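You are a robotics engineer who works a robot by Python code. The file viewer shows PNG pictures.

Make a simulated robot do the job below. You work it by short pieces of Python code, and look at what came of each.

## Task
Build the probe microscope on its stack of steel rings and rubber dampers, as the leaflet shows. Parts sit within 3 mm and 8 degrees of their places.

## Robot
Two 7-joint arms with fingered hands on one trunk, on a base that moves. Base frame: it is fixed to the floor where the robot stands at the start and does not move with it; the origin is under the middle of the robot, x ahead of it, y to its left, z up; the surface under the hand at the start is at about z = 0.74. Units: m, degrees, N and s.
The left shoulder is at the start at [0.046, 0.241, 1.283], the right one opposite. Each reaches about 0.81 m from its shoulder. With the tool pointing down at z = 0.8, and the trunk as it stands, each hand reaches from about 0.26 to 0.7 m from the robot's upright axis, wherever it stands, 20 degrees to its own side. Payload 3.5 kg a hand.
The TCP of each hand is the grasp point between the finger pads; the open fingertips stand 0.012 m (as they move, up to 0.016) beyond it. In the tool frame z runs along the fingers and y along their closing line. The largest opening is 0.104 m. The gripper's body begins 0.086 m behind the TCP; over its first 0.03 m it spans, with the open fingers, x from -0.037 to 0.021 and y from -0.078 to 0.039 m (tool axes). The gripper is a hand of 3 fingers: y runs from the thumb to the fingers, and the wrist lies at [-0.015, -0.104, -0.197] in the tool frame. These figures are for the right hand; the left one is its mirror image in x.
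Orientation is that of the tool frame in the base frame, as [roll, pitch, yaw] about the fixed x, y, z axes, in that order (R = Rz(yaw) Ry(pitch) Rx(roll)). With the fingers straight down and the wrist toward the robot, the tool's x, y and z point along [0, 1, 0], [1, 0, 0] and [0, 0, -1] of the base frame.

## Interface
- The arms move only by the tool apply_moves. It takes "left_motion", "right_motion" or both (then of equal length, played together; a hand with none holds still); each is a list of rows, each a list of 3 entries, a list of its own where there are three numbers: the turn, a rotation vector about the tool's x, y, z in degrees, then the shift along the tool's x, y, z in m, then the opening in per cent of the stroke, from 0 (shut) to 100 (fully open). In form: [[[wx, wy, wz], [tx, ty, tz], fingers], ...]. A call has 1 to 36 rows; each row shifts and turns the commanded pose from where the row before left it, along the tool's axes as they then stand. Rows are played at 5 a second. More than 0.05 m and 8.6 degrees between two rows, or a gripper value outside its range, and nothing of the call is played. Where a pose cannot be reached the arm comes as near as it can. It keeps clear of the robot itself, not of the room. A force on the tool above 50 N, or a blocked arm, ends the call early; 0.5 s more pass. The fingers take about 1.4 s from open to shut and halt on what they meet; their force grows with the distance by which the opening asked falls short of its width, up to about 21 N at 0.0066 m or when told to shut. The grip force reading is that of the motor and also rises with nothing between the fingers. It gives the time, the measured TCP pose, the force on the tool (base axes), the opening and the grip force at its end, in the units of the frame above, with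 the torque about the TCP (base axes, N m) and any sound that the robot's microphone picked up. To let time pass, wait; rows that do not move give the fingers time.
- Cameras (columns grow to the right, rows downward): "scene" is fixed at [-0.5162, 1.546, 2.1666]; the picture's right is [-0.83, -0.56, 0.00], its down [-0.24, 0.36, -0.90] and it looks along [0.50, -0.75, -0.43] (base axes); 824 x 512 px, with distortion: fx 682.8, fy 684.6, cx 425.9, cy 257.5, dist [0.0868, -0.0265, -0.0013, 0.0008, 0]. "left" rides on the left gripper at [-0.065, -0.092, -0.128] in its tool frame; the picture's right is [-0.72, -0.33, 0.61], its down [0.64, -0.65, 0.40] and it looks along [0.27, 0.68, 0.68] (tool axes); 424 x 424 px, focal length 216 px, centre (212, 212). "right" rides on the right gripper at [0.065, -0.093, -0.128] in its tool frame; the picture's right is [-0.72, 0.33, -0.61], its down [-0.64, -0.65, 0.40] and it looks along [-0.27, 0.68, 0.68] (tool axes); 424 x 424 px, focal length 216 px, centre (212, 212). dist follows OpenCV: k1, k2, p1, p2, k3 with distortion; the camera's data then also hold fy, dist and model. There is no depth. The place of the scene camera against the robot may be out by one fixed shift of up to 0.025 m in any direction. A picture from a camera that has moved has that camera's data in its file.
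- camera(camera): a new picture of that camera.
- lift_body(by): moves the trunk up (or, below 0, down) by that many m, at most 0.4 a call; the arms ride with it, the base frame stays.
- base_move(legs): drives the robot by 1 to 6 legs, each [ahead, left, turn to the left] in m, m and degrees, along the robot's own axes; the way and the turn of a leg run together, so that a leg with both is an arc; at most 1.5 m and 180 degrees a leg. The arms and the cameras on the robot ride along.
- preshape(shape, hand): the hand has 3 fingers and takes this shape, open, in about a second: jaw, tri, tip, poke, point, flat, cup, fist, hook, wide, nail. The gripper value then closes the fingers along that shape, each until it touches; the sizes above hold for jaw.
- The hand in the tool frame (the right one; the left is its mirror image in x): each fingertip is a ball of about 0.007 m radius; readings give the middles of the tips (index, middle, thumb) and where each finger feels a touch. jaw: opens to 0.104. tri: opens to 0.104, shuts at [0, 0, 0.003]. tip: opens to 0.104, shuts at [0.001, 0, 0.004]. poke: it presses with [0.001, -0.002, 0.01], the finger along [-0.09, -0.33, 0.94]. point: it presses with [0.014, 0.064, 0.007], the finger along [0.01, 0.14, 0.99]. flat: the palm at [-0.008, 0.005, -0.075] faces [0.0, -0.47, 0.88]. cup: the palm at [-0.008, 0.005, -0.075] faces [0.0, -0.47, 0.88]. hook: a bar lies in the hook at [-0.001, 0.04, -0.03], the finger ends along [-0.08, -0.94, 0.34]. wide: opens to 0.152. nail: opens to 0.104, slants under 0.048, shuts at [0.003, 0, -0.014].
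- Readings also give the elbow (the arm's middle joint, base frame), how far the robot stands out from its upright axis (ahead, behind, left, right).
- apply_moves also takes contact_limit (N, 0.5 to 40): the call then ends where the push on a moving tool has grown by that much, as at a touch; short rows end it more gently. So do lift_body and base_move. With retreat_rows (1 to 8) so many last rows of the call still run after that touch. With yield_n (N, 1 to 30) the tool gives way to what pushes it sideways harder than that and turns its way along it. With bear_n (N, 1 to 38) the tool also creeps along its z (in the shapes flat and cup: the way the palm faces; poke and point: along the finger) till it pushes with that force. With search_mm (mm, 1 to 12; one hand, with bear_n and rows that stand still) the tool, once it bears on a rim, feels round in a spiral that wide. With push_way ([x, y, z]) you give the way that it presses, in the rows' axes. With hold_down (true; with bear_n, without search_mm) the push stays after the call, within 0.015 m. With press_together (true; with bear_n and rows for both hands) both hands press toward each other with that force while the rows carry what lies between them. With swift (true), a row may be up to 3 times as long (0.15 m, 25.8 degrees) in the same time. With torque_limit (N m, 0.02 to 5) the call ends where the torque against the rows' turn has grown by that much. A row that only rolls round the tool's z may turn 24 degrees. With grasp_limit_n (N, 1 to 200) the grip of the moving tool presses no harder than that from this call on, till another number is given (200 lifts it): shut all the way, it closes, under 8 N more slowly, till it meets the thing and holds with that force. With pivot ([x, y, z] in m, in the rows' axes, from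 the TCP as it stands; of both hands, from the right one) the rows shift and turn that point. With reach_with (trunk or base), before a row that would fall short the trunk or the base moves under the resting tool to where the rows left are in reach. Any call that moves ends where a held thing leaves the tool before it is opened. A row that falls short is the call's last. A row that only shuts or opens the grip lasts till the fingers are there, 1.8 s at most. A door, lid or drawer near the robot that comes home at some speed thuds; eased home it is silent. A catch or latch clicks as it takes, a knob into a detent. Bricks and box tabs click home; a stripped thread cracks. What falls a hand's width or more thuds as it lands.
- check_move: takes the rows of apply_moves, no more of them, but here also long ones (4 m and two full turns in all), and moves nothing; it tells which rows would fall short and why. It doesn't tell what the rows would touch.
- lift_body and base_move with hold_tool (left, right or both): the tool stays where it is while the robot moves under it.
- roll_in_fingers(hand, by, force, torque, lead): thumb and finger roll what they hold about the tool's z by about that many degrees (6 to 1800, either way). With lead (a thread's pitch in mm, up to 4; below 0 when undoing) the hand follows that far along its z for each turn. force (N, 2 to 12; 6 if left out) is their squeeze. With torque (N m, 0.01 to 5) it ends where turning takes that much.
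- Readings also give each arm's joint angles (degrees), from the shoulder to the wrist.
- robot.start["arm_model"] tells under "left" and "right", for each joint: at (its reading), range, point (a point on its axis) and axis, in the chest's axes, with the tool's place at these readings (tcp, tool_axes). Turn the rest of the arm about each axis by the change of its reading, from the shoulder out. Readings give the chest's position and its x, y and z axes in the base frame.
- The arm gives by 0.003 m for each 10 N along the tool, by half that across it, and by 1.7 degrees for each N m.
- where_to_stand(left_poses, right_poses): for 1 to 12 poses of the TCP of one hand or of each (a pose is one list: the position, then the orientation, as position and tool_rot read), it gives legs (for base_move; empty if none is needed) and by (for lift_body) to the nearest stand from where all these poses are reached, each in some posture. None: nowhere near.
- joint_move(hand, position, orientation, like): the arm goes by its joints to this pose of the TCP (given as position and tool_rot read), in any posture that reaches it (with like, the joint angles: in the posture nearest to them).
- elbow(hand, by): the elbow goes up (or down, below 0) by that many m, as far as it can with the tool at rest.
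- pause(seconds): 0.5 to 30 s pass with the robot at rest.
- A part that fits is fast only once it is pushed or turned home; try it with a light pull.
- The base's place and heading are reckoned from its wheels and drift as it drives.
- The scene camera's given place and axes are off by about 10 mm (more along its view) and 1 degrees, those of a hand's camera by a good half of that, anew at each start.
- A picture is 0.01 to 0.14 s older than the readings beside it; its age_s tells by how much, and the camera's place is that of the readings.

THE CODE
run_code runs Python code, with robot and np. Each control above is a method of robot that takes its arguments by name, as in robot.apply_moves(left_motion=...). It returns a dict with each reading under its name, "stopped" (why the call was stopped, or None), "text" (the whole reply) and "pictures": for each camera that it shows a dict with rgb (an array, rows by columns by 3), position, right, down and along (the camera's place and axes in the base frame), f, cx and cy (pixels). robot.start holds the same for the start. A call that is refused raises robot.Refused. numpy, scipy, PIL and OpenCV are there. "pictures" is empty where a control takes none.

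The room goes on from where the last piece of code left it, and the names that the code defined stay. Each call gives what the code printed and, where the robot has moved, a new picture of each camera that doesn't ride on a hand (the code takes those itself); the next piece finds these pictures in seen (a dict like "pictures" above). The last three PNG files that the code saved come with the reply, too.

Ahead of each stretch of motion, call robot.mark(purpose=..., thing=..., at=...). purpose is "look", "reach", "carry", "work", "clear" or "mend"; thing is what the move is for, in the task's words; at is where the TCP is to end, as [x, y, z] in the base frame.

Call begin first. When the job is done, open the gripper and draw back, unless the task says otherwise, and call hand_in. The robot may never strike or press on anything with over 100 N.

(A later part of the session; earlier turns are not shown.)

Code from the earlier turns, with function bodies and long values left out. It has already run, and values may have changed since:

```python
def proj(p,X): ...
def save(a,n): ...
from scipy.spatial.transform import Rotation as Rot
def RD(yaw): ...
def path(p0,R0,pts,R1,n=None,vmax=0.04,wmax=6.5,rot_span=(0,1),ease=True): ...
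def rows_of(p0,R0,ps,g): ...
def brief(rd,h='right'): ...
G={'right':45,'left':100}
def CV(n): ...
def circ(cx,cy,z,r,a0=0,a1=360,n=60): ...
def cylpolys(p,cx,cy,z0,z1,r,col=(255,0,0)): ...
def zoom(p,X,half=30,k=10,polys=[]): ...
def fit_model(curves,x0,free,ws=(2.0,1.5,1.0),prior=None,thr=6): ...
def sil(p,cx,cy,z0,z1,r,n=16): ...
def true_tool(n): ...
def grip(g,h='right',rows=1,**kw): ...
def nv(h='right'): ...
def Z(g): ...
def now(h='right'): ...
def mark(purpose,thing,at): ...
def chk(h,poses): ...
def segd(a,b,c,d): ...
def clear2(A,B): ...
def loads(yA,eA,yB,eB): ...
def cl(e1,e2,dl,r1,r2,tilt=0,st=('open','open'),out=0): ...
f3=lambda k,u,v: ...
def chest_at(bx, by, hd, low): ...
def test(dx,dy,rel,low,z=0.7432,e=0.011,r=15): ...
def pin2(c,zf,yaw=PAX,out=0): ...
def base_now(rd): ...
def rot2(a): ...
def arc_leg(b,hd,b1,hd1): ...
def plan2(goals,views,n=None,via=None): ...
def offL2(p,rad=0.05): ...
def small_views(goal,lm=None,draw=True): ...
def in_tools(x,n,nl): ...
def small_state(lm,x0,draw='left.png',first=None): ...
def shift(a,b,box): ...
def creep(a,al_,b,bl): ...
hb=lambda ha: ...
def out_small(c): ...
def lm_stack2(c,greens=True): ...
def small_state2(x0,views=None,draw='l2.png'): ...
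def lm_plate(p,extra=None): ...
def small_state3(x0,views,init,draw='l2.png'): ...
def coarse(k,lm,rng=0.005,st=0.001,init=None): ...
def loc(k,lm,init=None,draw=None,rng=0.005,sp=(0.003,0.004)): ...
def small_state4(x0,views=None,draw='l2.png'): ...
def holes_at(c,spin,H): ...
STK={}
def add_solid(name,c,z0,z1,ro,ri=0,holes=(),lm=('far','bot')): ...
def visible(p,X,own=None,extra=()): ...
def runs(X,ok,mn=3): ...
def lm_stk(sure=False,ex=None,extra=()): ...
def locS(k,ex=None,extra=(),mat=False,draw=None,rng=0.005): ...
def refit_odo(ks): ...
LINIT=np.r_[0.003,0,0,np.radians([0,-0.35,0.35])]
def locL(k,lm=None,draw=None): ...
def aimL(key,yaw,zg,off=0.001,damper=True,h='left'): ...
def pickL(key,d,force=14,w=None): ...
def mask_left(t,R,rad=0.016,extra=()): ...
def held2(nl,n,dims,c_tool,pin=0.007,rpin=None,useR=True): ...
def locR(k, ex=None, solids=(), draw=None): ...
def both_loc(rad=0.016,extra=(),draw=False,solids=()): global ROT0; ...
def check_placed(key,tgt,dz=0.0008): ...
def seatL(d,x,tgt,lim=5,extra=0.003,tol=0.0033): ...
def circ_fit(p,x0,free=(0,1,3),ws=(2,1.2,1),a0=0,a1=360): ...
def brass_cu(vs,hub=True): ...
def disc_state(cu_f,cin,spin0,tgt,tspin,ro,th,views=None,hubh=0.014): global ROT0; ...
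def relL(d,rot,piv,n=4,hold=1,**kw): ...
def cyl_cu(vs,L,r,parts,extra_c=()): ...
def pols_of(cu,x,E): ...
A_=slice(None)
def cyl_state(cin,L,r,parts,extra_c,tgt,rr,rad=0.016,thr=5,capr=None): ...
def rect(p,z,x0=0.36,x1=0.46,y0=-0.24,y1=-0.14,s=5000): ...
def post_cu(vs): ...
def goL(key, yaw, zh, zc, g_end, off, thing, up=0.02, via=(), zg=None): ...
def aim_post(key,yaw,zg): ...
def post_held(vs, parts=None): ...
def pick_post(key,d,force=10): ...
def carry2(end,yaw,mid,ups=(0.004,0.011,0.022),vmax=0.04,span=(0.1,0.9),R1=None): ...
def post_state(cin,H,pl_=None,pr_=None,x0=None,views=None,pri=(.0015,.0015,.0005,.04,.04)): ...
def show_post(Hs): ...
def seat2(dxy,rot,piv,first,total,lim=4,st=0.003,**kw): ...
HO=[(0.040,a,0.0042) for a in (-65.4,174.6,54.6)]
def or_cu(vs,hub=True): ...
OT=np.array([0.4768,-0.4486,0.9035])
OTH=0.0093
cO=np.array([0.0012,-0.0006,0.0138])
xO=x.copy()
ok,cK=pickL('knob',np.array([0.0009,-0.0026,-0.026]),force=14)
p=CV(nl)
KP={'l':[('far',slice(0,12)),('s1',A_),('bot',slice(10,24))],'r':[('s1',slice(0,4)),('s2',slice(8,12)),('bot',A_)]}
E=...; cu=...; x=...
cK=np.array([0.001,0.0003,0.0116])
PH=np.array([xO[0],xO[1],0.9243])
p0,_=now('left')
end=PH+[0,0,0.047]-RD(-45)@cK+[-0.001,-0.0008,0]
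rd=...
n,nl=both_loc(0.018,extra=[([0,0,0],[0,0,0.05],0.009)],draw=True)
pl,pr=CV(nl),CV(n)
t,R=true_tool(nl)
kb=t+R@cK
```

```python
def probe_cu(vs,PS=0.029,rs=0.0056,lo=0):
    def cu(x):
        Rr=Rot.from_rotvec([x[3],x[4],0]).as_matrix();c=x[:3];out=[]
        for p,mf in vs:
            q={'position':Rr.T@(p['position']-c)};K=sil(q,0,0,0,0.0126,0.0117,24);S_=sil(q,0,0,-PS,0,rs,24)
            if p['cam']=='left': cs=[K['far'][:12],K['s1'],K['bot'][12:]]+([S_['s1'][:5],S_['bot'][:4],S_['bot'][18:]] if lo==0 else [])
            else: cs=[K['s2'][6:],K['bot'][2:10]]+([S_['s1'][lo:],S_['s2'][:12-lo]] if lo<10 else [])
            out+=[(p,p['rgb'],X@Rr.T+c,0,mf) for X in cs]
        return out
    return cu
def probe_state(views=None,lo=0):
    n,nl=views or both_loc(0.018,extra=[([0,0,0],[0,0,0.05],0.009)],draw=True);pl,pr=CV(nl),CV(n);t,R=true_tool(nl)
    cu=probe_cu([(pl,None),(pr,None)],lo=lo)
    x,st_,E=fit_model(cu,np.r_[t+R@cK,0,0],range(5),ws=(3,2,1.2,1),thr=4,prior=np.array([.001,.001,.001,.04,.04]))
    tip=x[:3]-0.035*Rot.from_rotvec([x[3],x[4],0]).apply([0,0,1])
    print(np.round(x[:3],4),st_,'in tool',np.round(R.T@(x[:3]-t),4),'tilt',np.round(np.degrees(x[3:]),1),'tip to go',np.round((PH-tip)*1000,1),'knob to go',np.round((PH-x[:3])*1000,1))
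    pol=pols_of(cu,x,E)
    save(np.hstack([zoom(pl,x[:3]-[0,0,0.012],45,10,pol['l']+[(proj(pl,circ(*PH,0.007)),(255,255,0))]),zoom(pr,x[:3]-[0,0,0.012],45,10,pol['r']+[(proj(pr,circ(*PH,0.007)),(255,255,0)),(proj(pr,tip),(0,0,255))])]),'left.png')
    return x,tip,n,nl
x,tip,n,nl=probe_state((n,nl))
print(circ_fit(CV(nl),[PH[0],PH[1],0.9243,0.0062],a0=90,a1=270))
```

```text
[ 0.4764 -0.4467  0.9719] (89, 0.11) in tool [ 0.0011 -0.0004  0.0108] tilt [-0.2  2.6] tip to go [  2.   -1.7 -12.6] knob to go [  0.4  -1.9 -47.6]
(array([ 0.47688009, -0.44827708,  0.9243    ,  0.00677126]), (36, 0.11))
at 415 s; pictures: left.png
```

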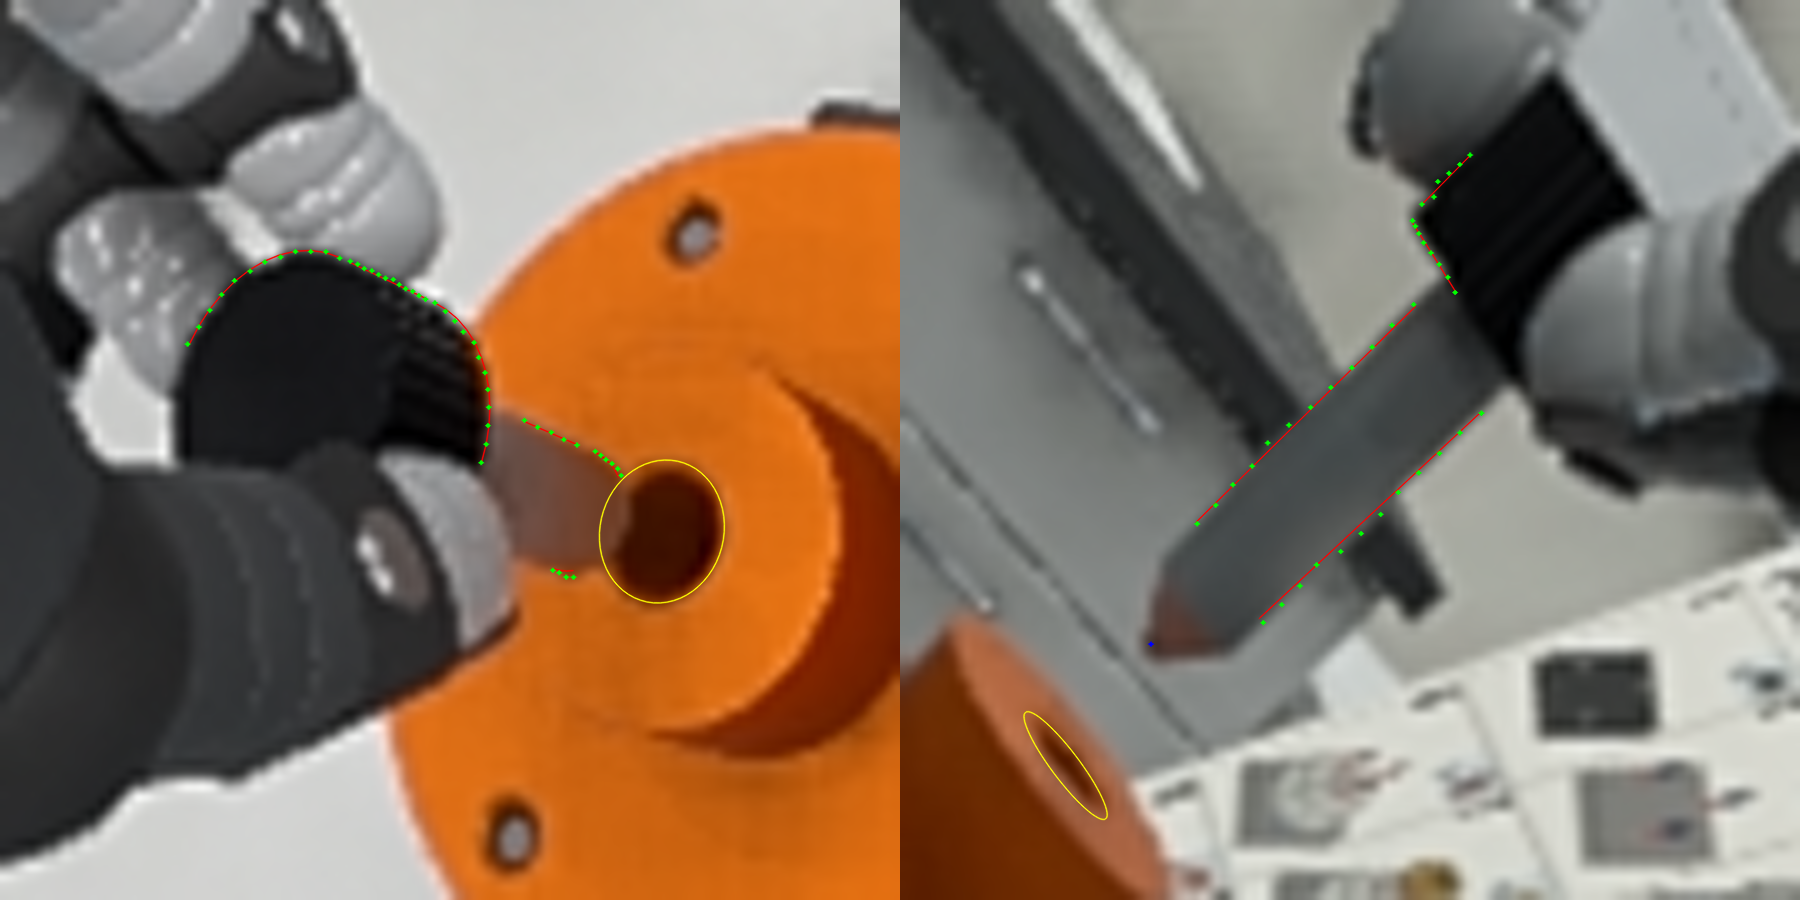

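```python
PH[1]=-0.4485
rd=relL([0.0019,-0.0016,-0.013],[0.2,-2.5,0],tip,n=4,hold=1)
cK=np.array([0.0011,-0.0004,0.0108])
x,tip,n,nl=probe_state()
```

```text
{'stopped': None, 'time_s': 416.6, 'position': [0.4776, -0.4449, 0.9704], 'tool_rot': [178.4, -2.0, 45.6], 'force': [-0.3, -0.3, -0.5], 'moment': [0.0, -0.01, 0.01], 'opening': 0.0149, 'finger_force': 13.5, 'shape': 'tri', 'fingertips': [[-0.0097, 0.0134, 0.0043], [0.0097, 0.0161, 0.0044], [-0.0006, -0.0156, 0.0026]], 'touch': [[-0.0055, 0.0099, 0.0044], [0.0071, 0.0121, 0.0043], [-0.0003, -0.0113, 0.0031]], 'joint angles': [72.1, 5.4, -56.0, 92.8, 47.0, -82.6, 16.1], 'elbow': [0.2731, -0.1495, 1.0431]}
  >> ["left joints allow a turn about the tool's z of: [80.0, -110.0]"]
locate l218 n 477 med 0.22 [ 2.38 -1.38 -0.86] [-0.18 -0.36  0.07] sd [0.2  0.21 0.17]
left true-rep [0.4 1.6 0.8]
[ 0.476  -0.4495  0.9588] (85, 0.15) in tool [ 0.0014 -0.      0.0113] tilt [ 0.2 -0.9] tip to go [0.3 0.9 0.5] knob to go [  0.8   1.  -34.5]
at 417 s; pictures: scene, l2.png, left.png
```

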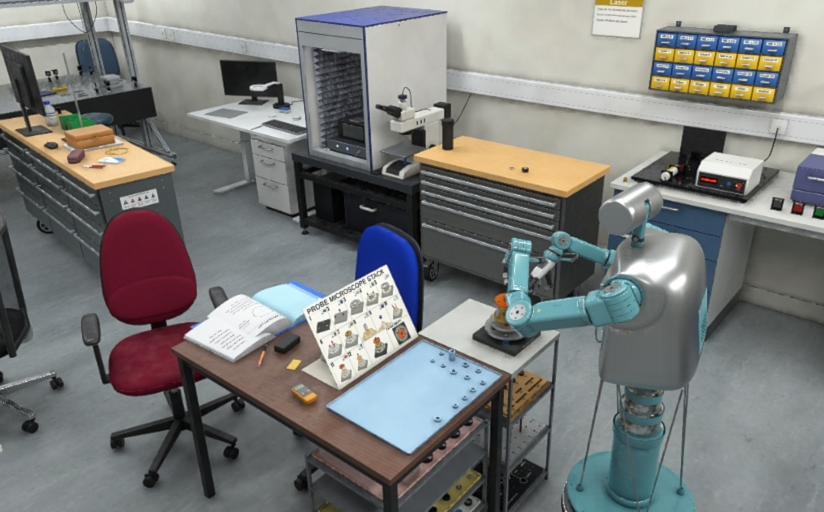

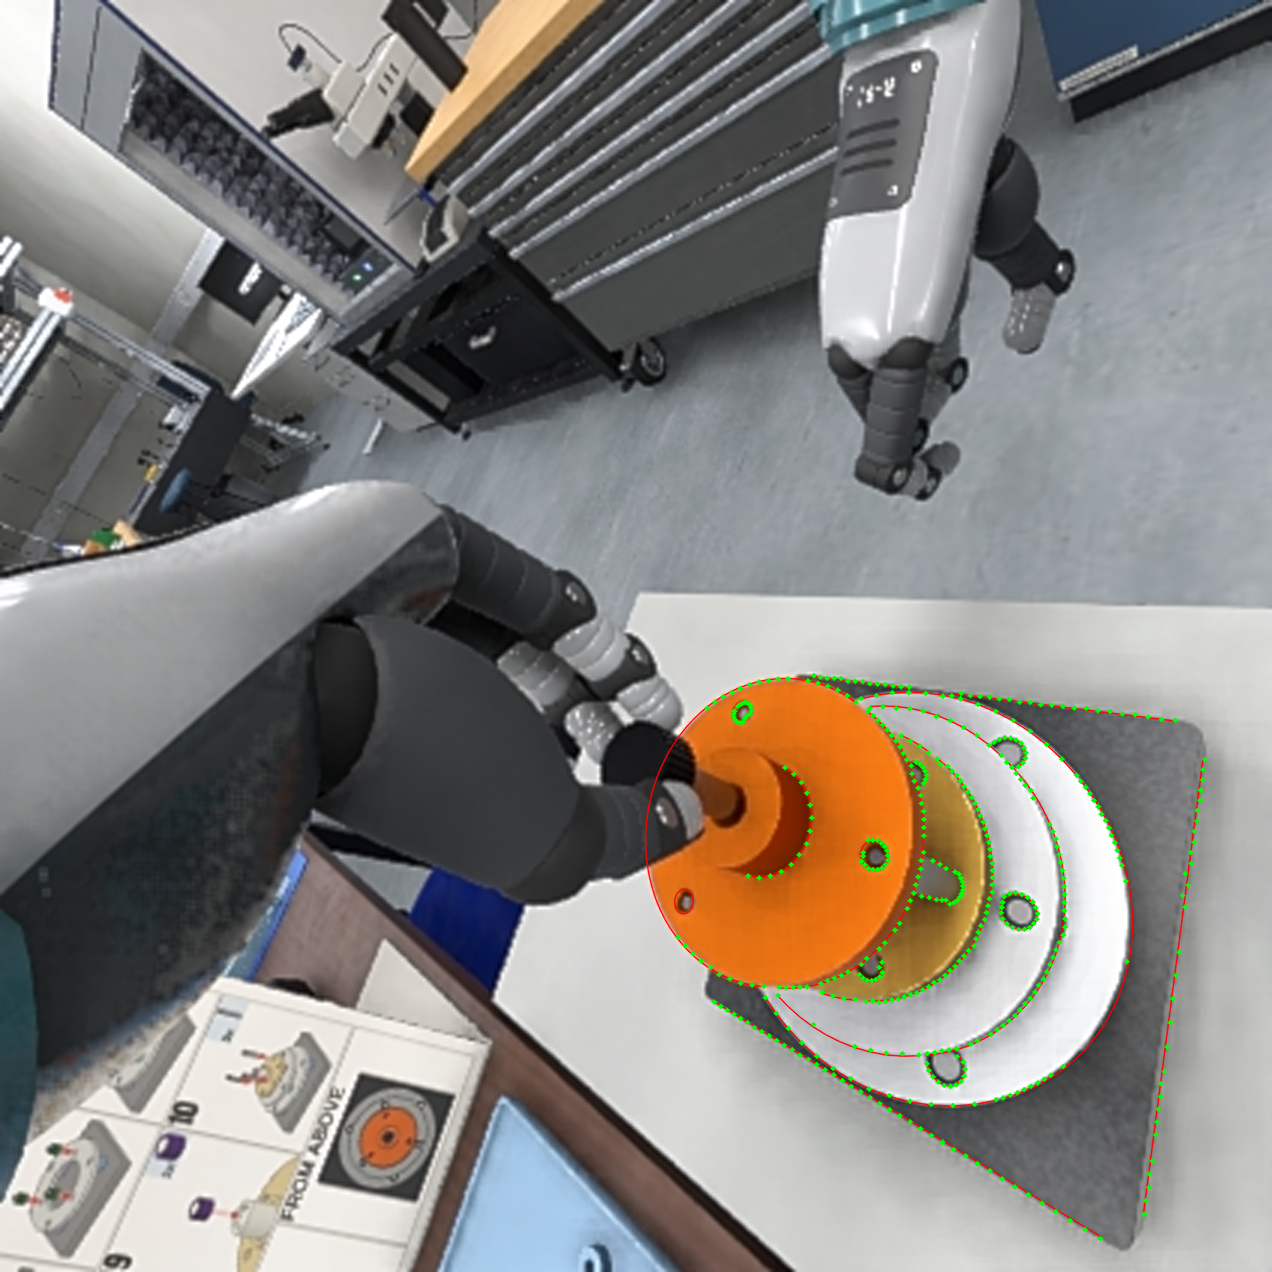

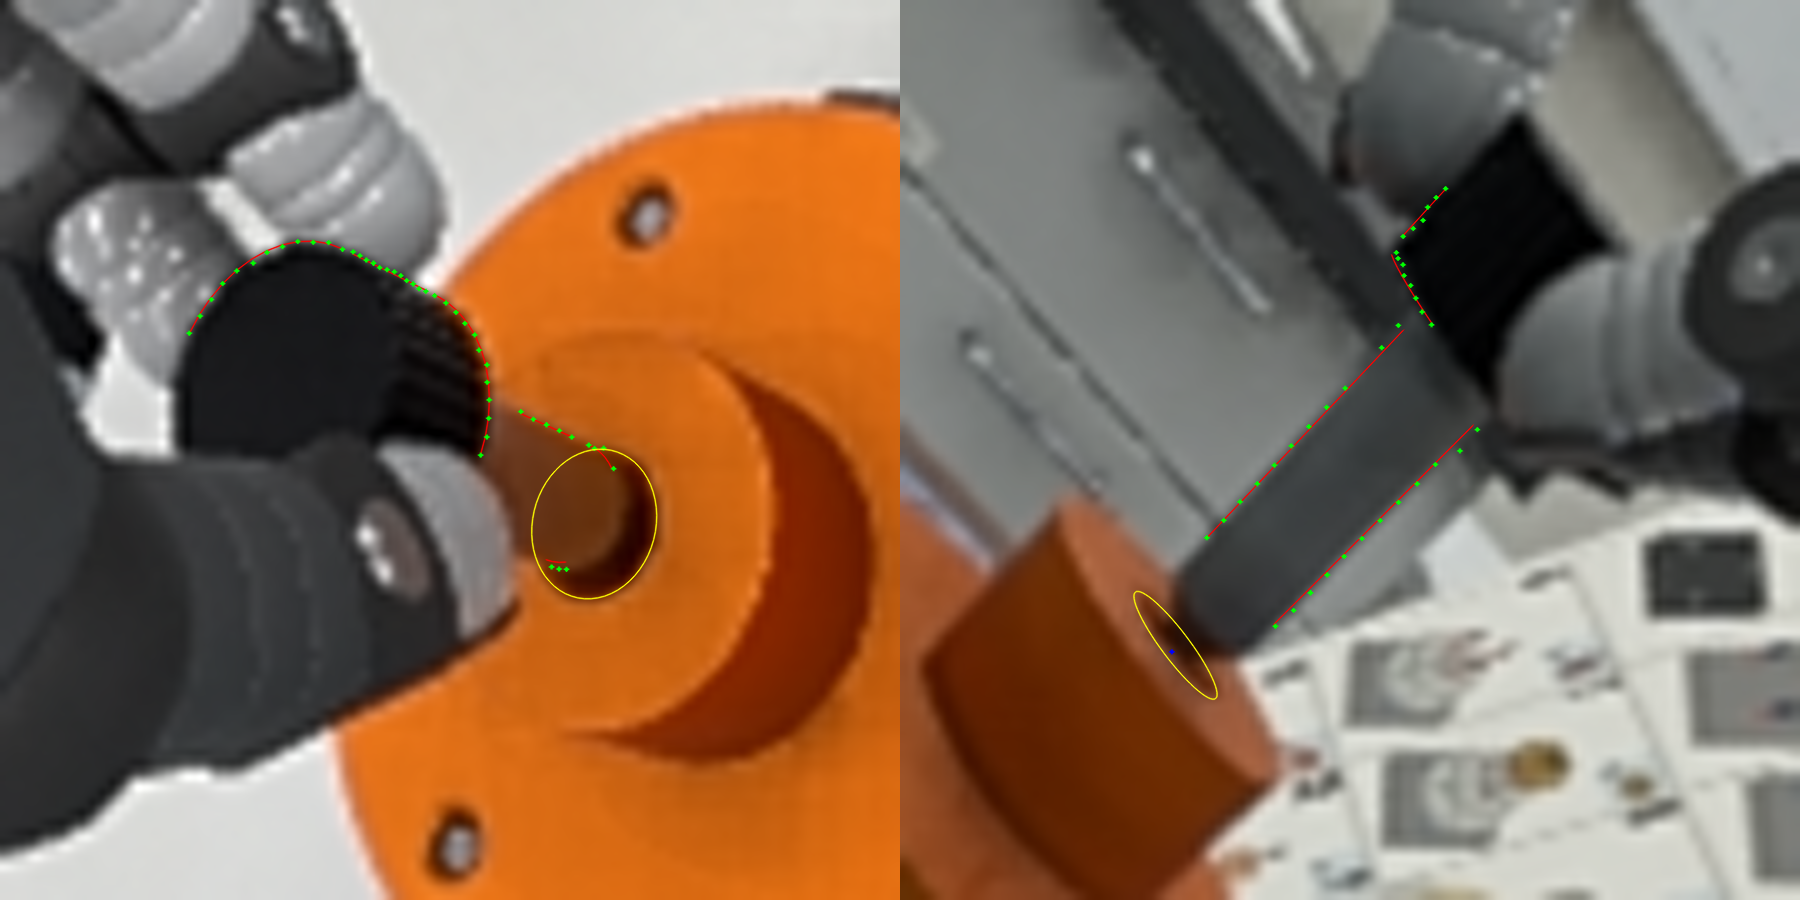

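```python
rd=seat2((0.0003,0.0007),[-0.1,0.6,0],tip,0.005,0.0362,lim=4,st=0.0045)
x,tip,n,nl=probe_state(lo=12)
pl,pr=CV(nl),CV(n)
save(zoom(pr,np.array([0.4771,-0.4486,0.905]),65,9,cylpolys(pr,xO[0],xO[1],xO[2]-OTH,xO[2],0.0498,(255,255,0))),'right.png')
```

```text
{'stopped': "stopped in row 10 (left hand): the force on the tool changed by as much as was asked; the commanded pose now lies on the row's line, as far along as the tool got", 'time_s': 419.4, 'position': [0.4776, -0.4454, 0.9374], 'tool_rot': [178.4, -2.0, 45.6], 'force': [0.3, 0.2, 0.6], 'moment': [0.01, 0.0, 0.02], 'opening': 0.0165, 'finger_force': 13.6, 'shape': 'tri', 'fingertips': [[-0.0079, 0.0124, 0.0041], [0.0091, 0.0158, 0.003], [-0.001, -0.0161, 0.0025]], 'touch': [[-0.0066, 0.0103, 0.0043], [0.0064, 0.0109, 0.0029], [-0.0006, -0.0117, 0.0029]], 'joint angles': [68.5, 6.2, -57.7, 92.3, 44.6, -79.0, 15.2], 'elbow': [0.2628, -0.1448, 1.0233]}
  >> ["left joints allow a turn about the tool's z of: [80.0, -110.0]", "stopped in row 10 (left hand): the force on the tool changed by as much as was asked; the commanded pose now lies on the row's line, as far along as the tool got"]
  moved mm [ -0.5   1.6 -33.2]
locate l220 n 458 med 0.26 [ 2.18  0.23 -0.52] [-0.14 -0.32  0.18] sd [0.19 0.18 0.14]
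left true-rep [1.3 0.3 0.4]
[ 0.4763 -0.4487  0.9253] (50, 0.09) in tool [ 0.0016 -0.0005  0.0112] tilt [0.4 0.3] tip to go [ 0.7 -0.  34. ] knob to go [ 0.6  0.2 -1. ]
at 419 s; pictures: scene, l2.png, left.png, right.png
```

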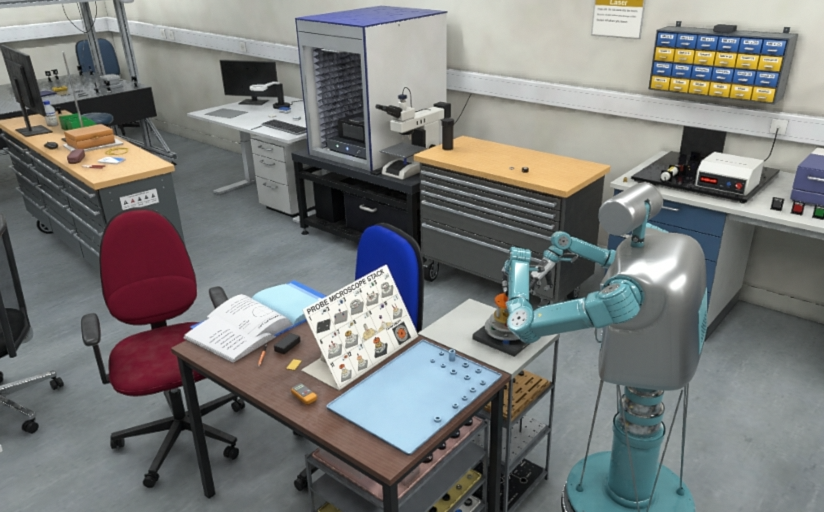

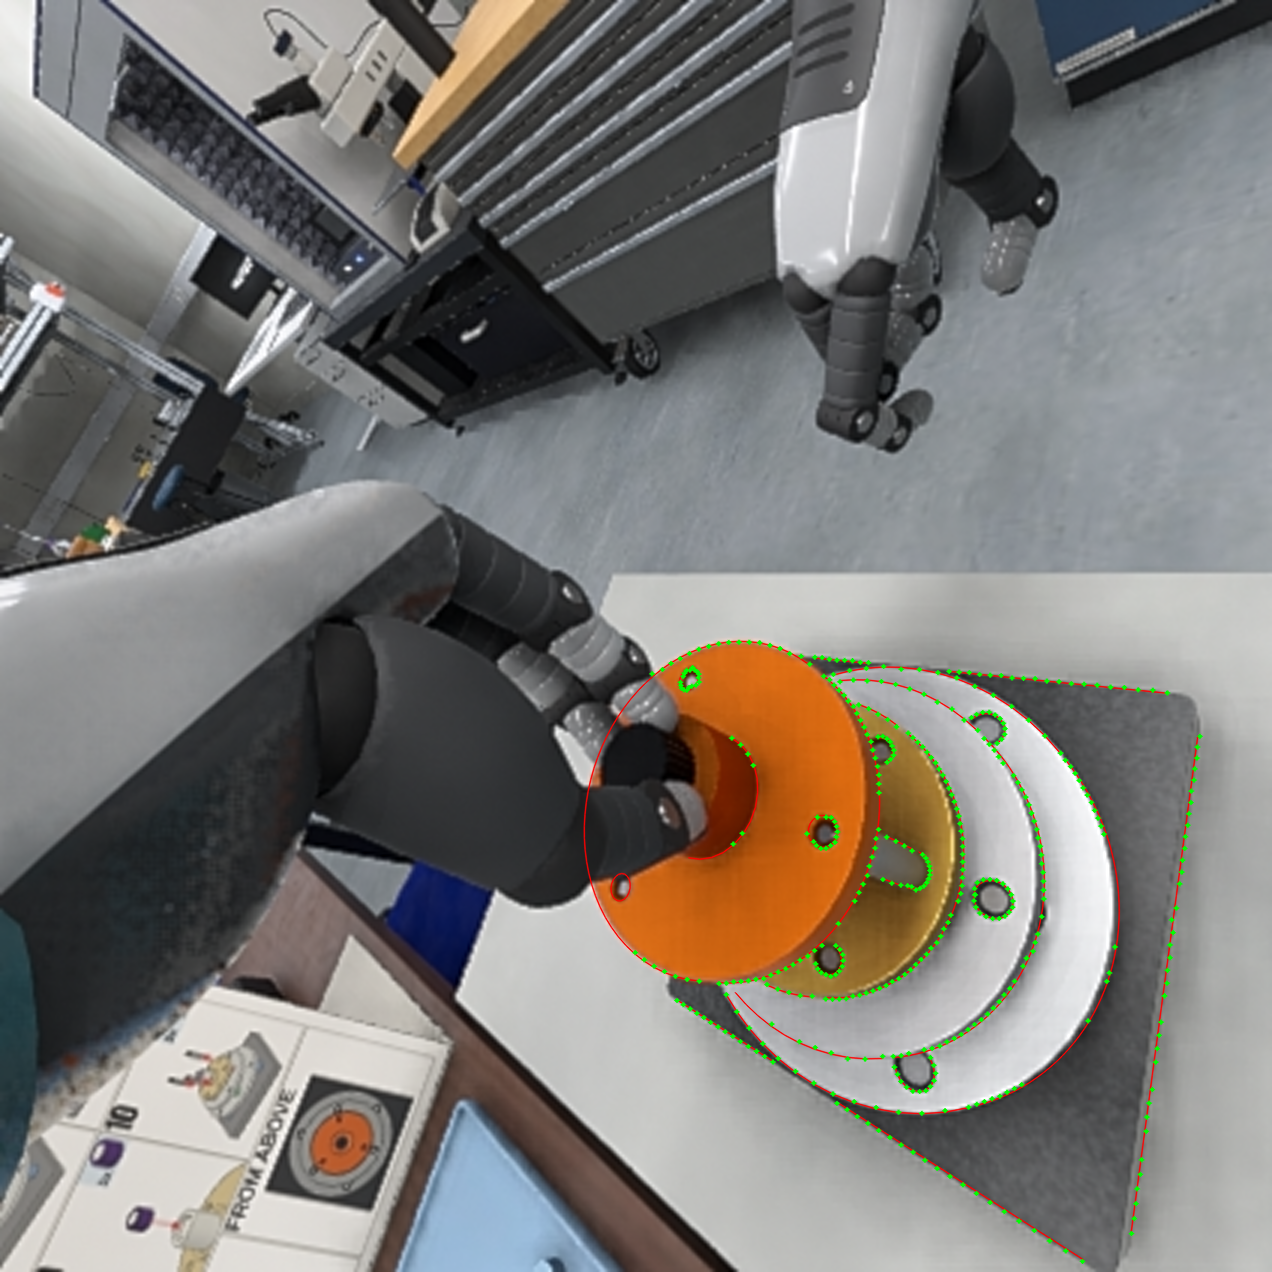

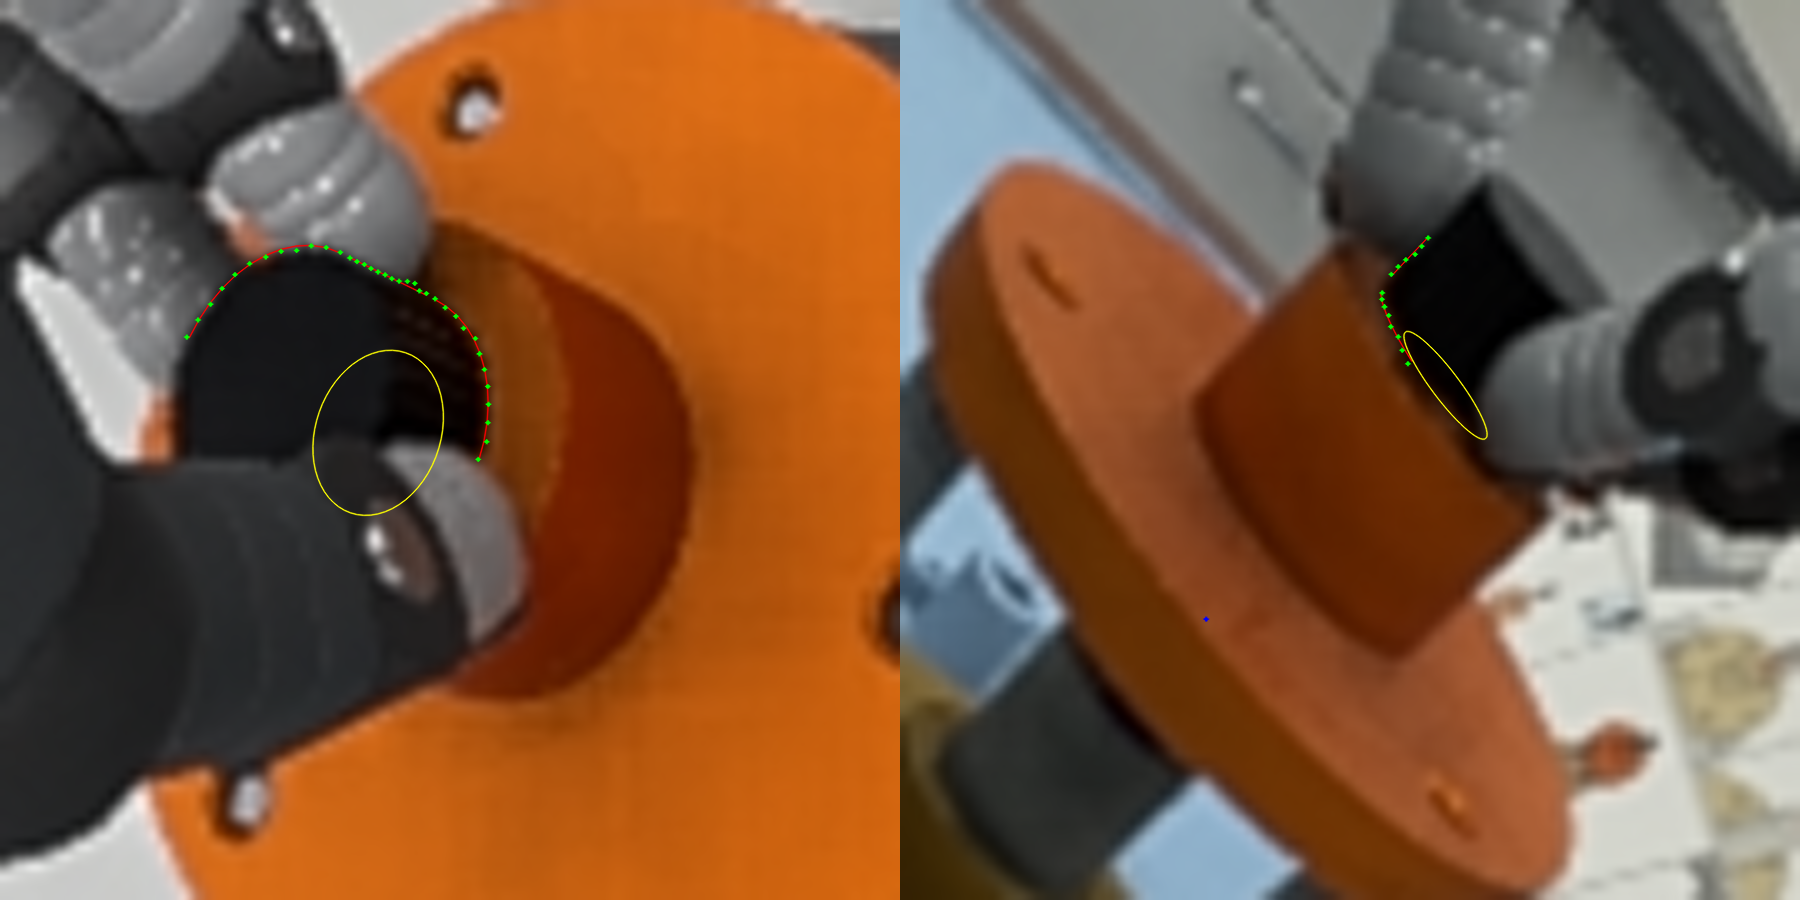

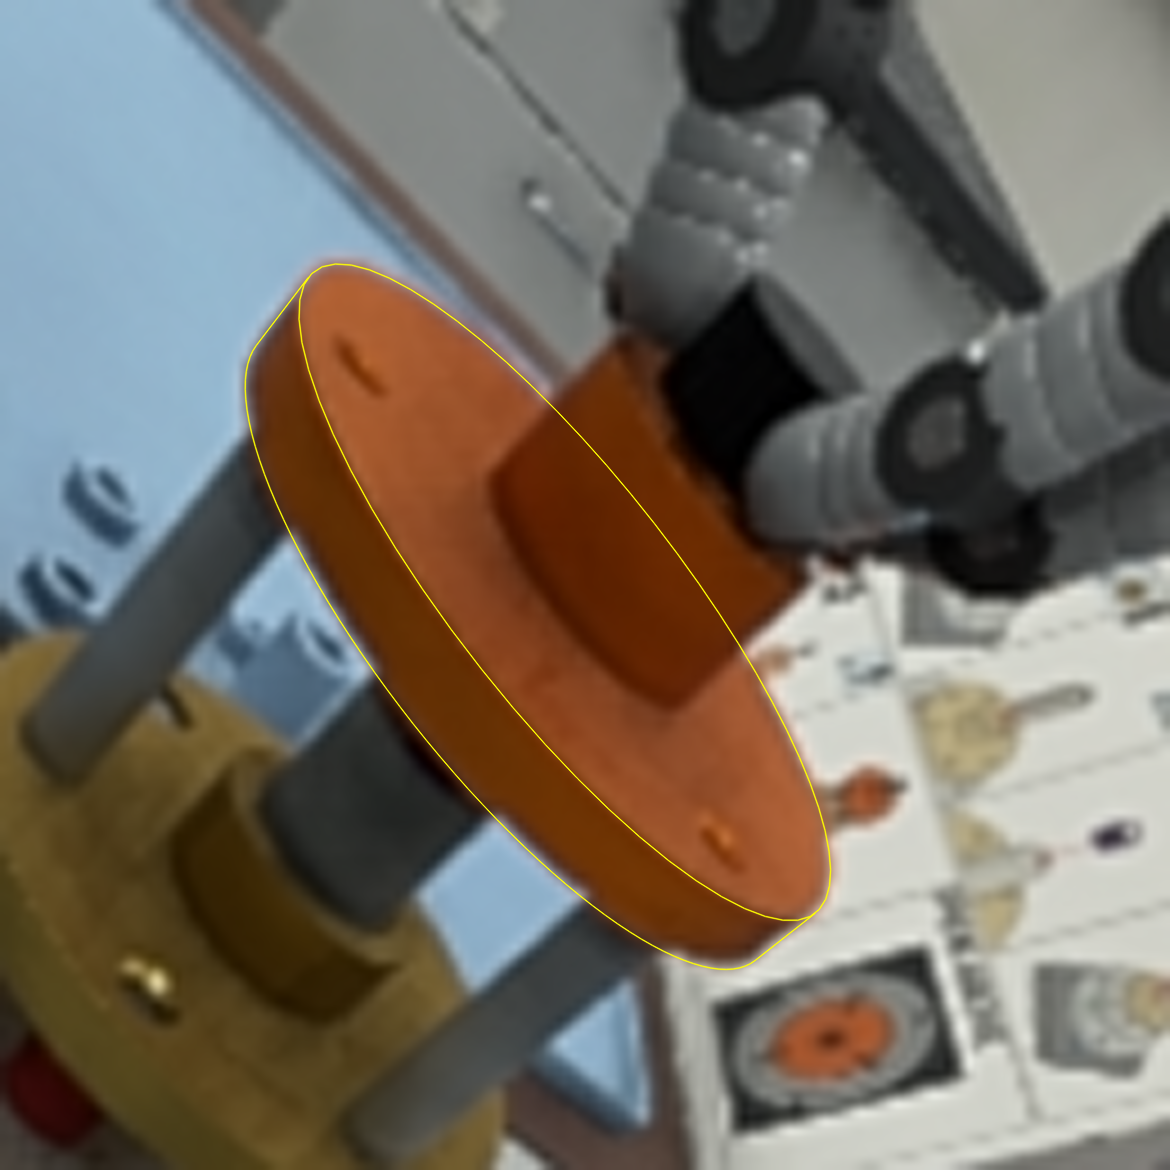

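```python
mark('clear','probe',[0.40,-0.27,0.96])
rd=robot.apply_moves(left_motion=[Z(42)]);G['left']=42;brief(rd,'left')
n,nl=both_loc(0.03);pl,pr=CV(nl),CV(n)
cu=cyl_cu([(pl,None),(pr,None)],0.0126,0.0117,{'l':[('far',slice(0,14)),('s1',A_),('bot',slice(8,24))],'r':[('s2',A_),('bot',slice(2,14)),('far',slice(10,24))]},[])
x,st_,E=fit_model(cu,np.r_[PH,0,0],range(5),ws=(2.5,1.5,1),thr=5,prior=np.array([.001,.001,.002,.03,.03]))
print('knob bottom',np.round(x[:3],4),st_,np.round(np.degrees(x[3:]),1));pol=pols_of(cu,x,E)
save(np.hstack([zoom(pl,x[:3],45,10,pol['l']),zoom(pr,x[:3],45,10)]),'left.png')
pR,RR=now('right');print(pR)
p0,R0=now('left')
chk('left',[(p0+[0,0,0.025],-45),((0.455,-0.38,0.975),-47),((0.41,-0.26,0.93),-50)])
chk('right',[(pR+[-0.05,-0.07,0.03],RR)])
```

```text
{'stopped': None, 'time_s': 420.8, 'position': [0.4776, -0.4455, 0.9373], 'tool_rot': [178.4, -2.0, 45.5], 'force': [0.0, -0.8, -0.1], 'mean force': [0.02, 0.18, 0.44], 'moment': [-0.02, 0.02, -0.03], 'opening': 0.0418, 'finger_force': 0.0, 'shape': 'tri', 'fingertips': [[-0.0082, 0.0297, 0.0043], [0.0092, 0.0285, 0.004], [-0.0005, -0.0303, 0.003]], 'joint angles': [68.5, 6.2, -57.8, 92.3, 44.5, -78.9, 15.2], 'elbow': [0.2628, -0.1448, 1.0233]}
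  >> ["left joints allow a turn about the tool's z of: [80.0, -110.0]"]
locate l222 n 427 med 0.23 [ 2.11  0.3  -0.37] [-0.13 -0.31  0.16] sd [0.18 0.17 0.15]
left true-rep [1.3 0.2 0.3]
knob bottom [ 0.4765 -0.4482  0.9253] (79, 0.17) [ 1.9 -1.3]
[ 0.43899797 -0.64027768  0.85199789]
left every row is in reach
left fingertips at the last pose, as now bent (base frame): [[0.426, -0.282, 0.927], [0.439, -0.271, 0.927], [0.394, -0.232, 0.928]]
right every row is in reach
right fingertips at the last pose, as now bent (base frame): [[0.407, -0.678, 0.896], [0.401, -0.714, 0.929], [0.381, -0.735, 0.896]]
at 421 s; pictures: scene, left.png
```

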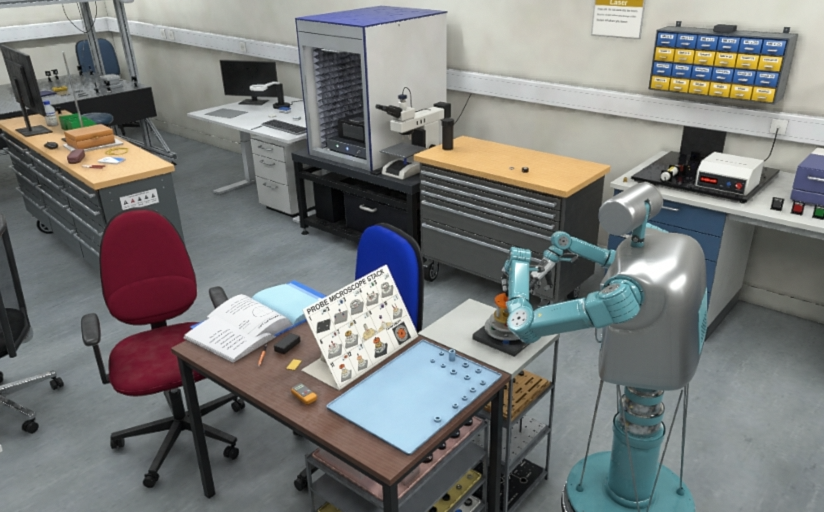

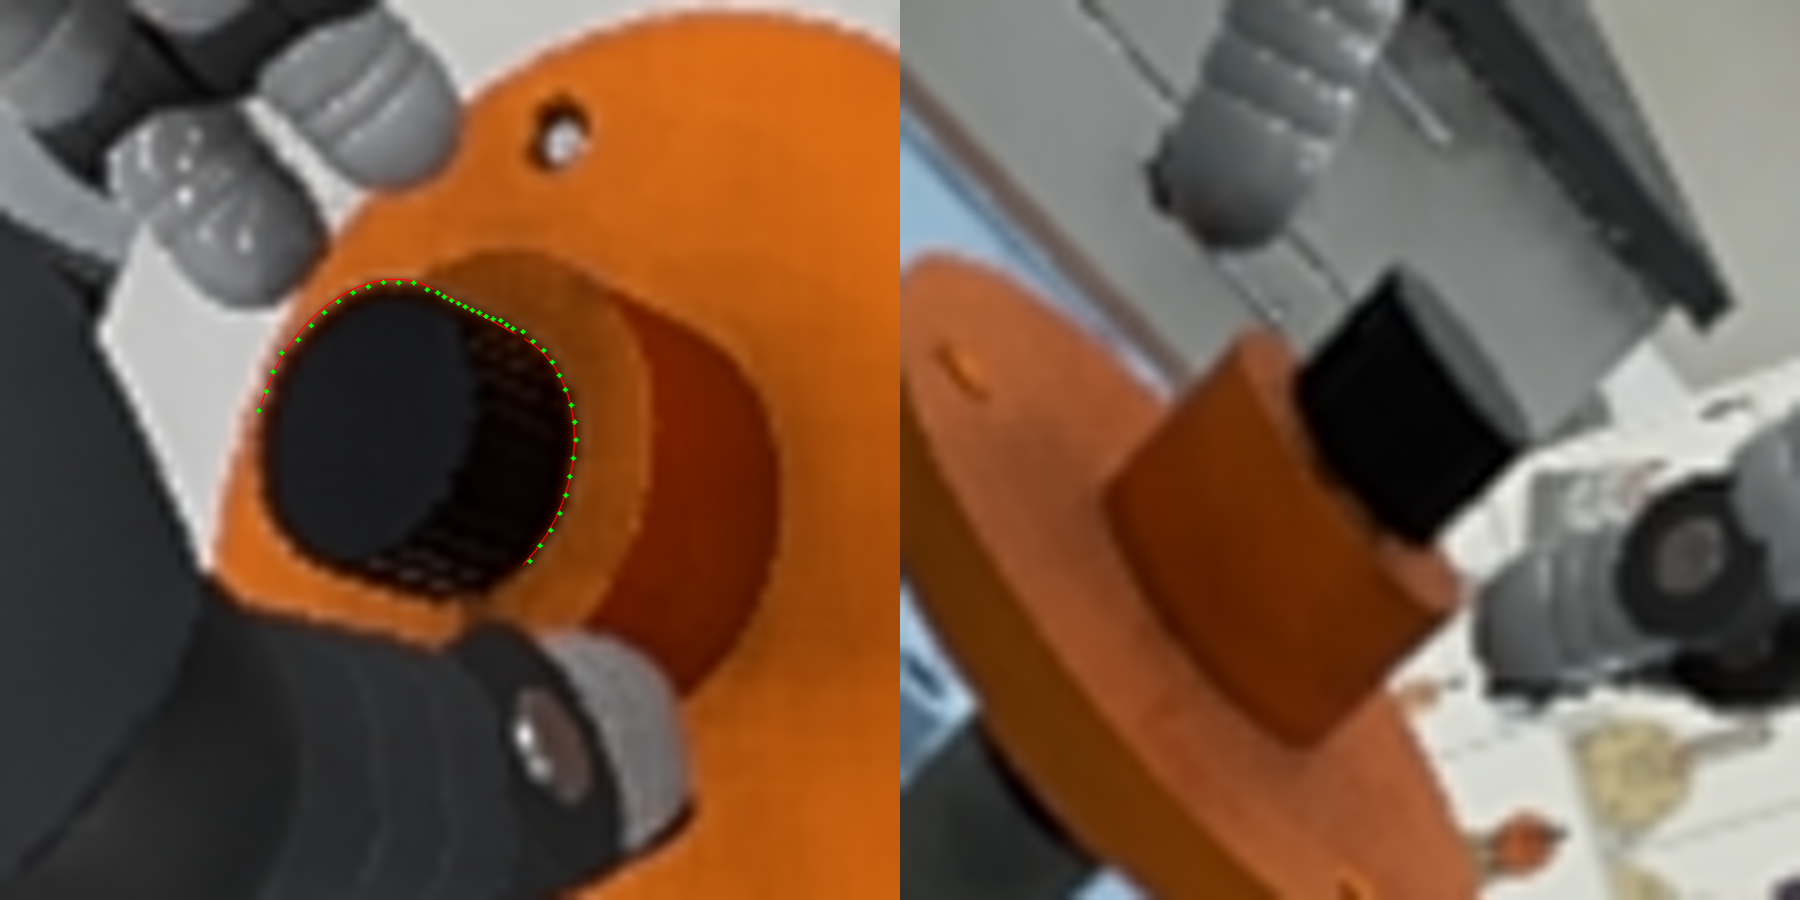

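```python
p0,R0=now('left');pR,RR=now('right')
first=[(p0+[0,0,0.005],R0),(p0+[0,0,0.014],R0),(p0+[0,0,0.026],R0)]
endL=np.array([0.40,-0.26,0.955])
ps=first+path(first[-1][0],R0,[p0+[-0.012,0.035,0.036],endL],RD(-52),vmax=0.035)+[(endL,RD(-52))]
pr_=path(pR,RR,[pR+[-0.04,-0.06,0.01]],RR,n=len(ps))
mark('clear','probe microscope',endL)
rd=robot.apply_moves(left_motion=rows_of(p0,R0,ps,[42]*4+[60]*(len(ps)-4)),right_motion=rows_of(pR,RR,pr_,G['right']));G['left']=60
brief(rd,'left');brief(rd,'right')
add_solid('knobS',PH,0.925,0.9376,0.0117,0,(),lm=('far','s1','s2'))
n=nv();nl=nv('left')
ROT0=LINIT*[0,0,0,1,1,1]*0.5;locS(nl);ROT0=np.zeros(6);locS(n)
def allpol(p):
    pol=[]
    for k in ('big','small','brass','orange'):
        S=STK[k];pol+=cylpolys(p,*S['c'],S['z0'],S['z1'],S['ro'],(255,255,0))[1:]
    return pol
pl,pr=CV(nl),CV(n);C=np.array([0.477,-0.4486,0.845])
save(zoom(pl,C,110,6),'left.png');save(zoom(pr,C,110,6),'right.png')
save(np.hstack([zoom(pl,C,110,4,allpol(pl)),zoom(pr,C,110,4,allpol(pr))]),'l2.png')
```

```text
{'stopped': None, 'time_s': 423.6, 'position': [0.4032, -0.2559, 0.956], 'tool_rot': [179.9, 0.1, 38.1], 'force': [-0.5, -0.4, 0.8], 'moment': [-0.02, -0.03, 0.01], 'opening': 0.0626, 'finger_force': 0.0, 'shape': 'tri', 'fingertips': [[-0.0088, 0.0383, 0.0041], [0.0076, 0.0381, 0.0044], [-0.0003, -0.0396, 0.0034]], 'joint angles': [58.3, 38.7, -40.4, 116.8, 69.2, -83.5, -0.8], 'elbow': [0.1734, 0.0097, 1.02]}
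  >> ["left joints allow a turn about the tool's z of: [180.0, -150.0]", "right joints allow a turn about the tool's z of: [100.0, -170.0]"]
{'stopped': None, 'time_s': 423.6, 'position': [0.4038, -0.6963, 0.8625], 'tool_rot': [179.8, -0.2, 155.6], 'force': [0.7, 0.4, -1.1], 'moment': [0.01, 0.0, 0.0], 'opening': 0.0465, 'finger_force': 0.1, 'shape': 'nail', 'fingertips': [[0.0017, 0.0317, -0.0139], [-0.0094, -0.0034, -0.0471], [0.0012, -0.0309, -0.0137]], 'joint angles': [10.8, 51.4, 3.4, 115.8, 78.8, -80.2, -37.0], 'elbow': [0.1268, -0.8993, 0.9779]}
  >> ["left joints allow a turn about the tool's z of: [180.0, -150.0]", "right joints allow a turn about the tool's z of: [100.0, -170.0]"]
locate l224 n 627 med 0.16 [ 2.77  0.79 -1.21] [-0.03 -0.51  0.16] sd [0.48 0.37 0.27]
locate r223 n 667 med 0.25 [-0.88 -0.91 -1.26] [-0.05  0.17 -0.09] sd [0.58 0.3  0.45]
at 424 s; pictures: scene, left.png, right.png, l2.png
```

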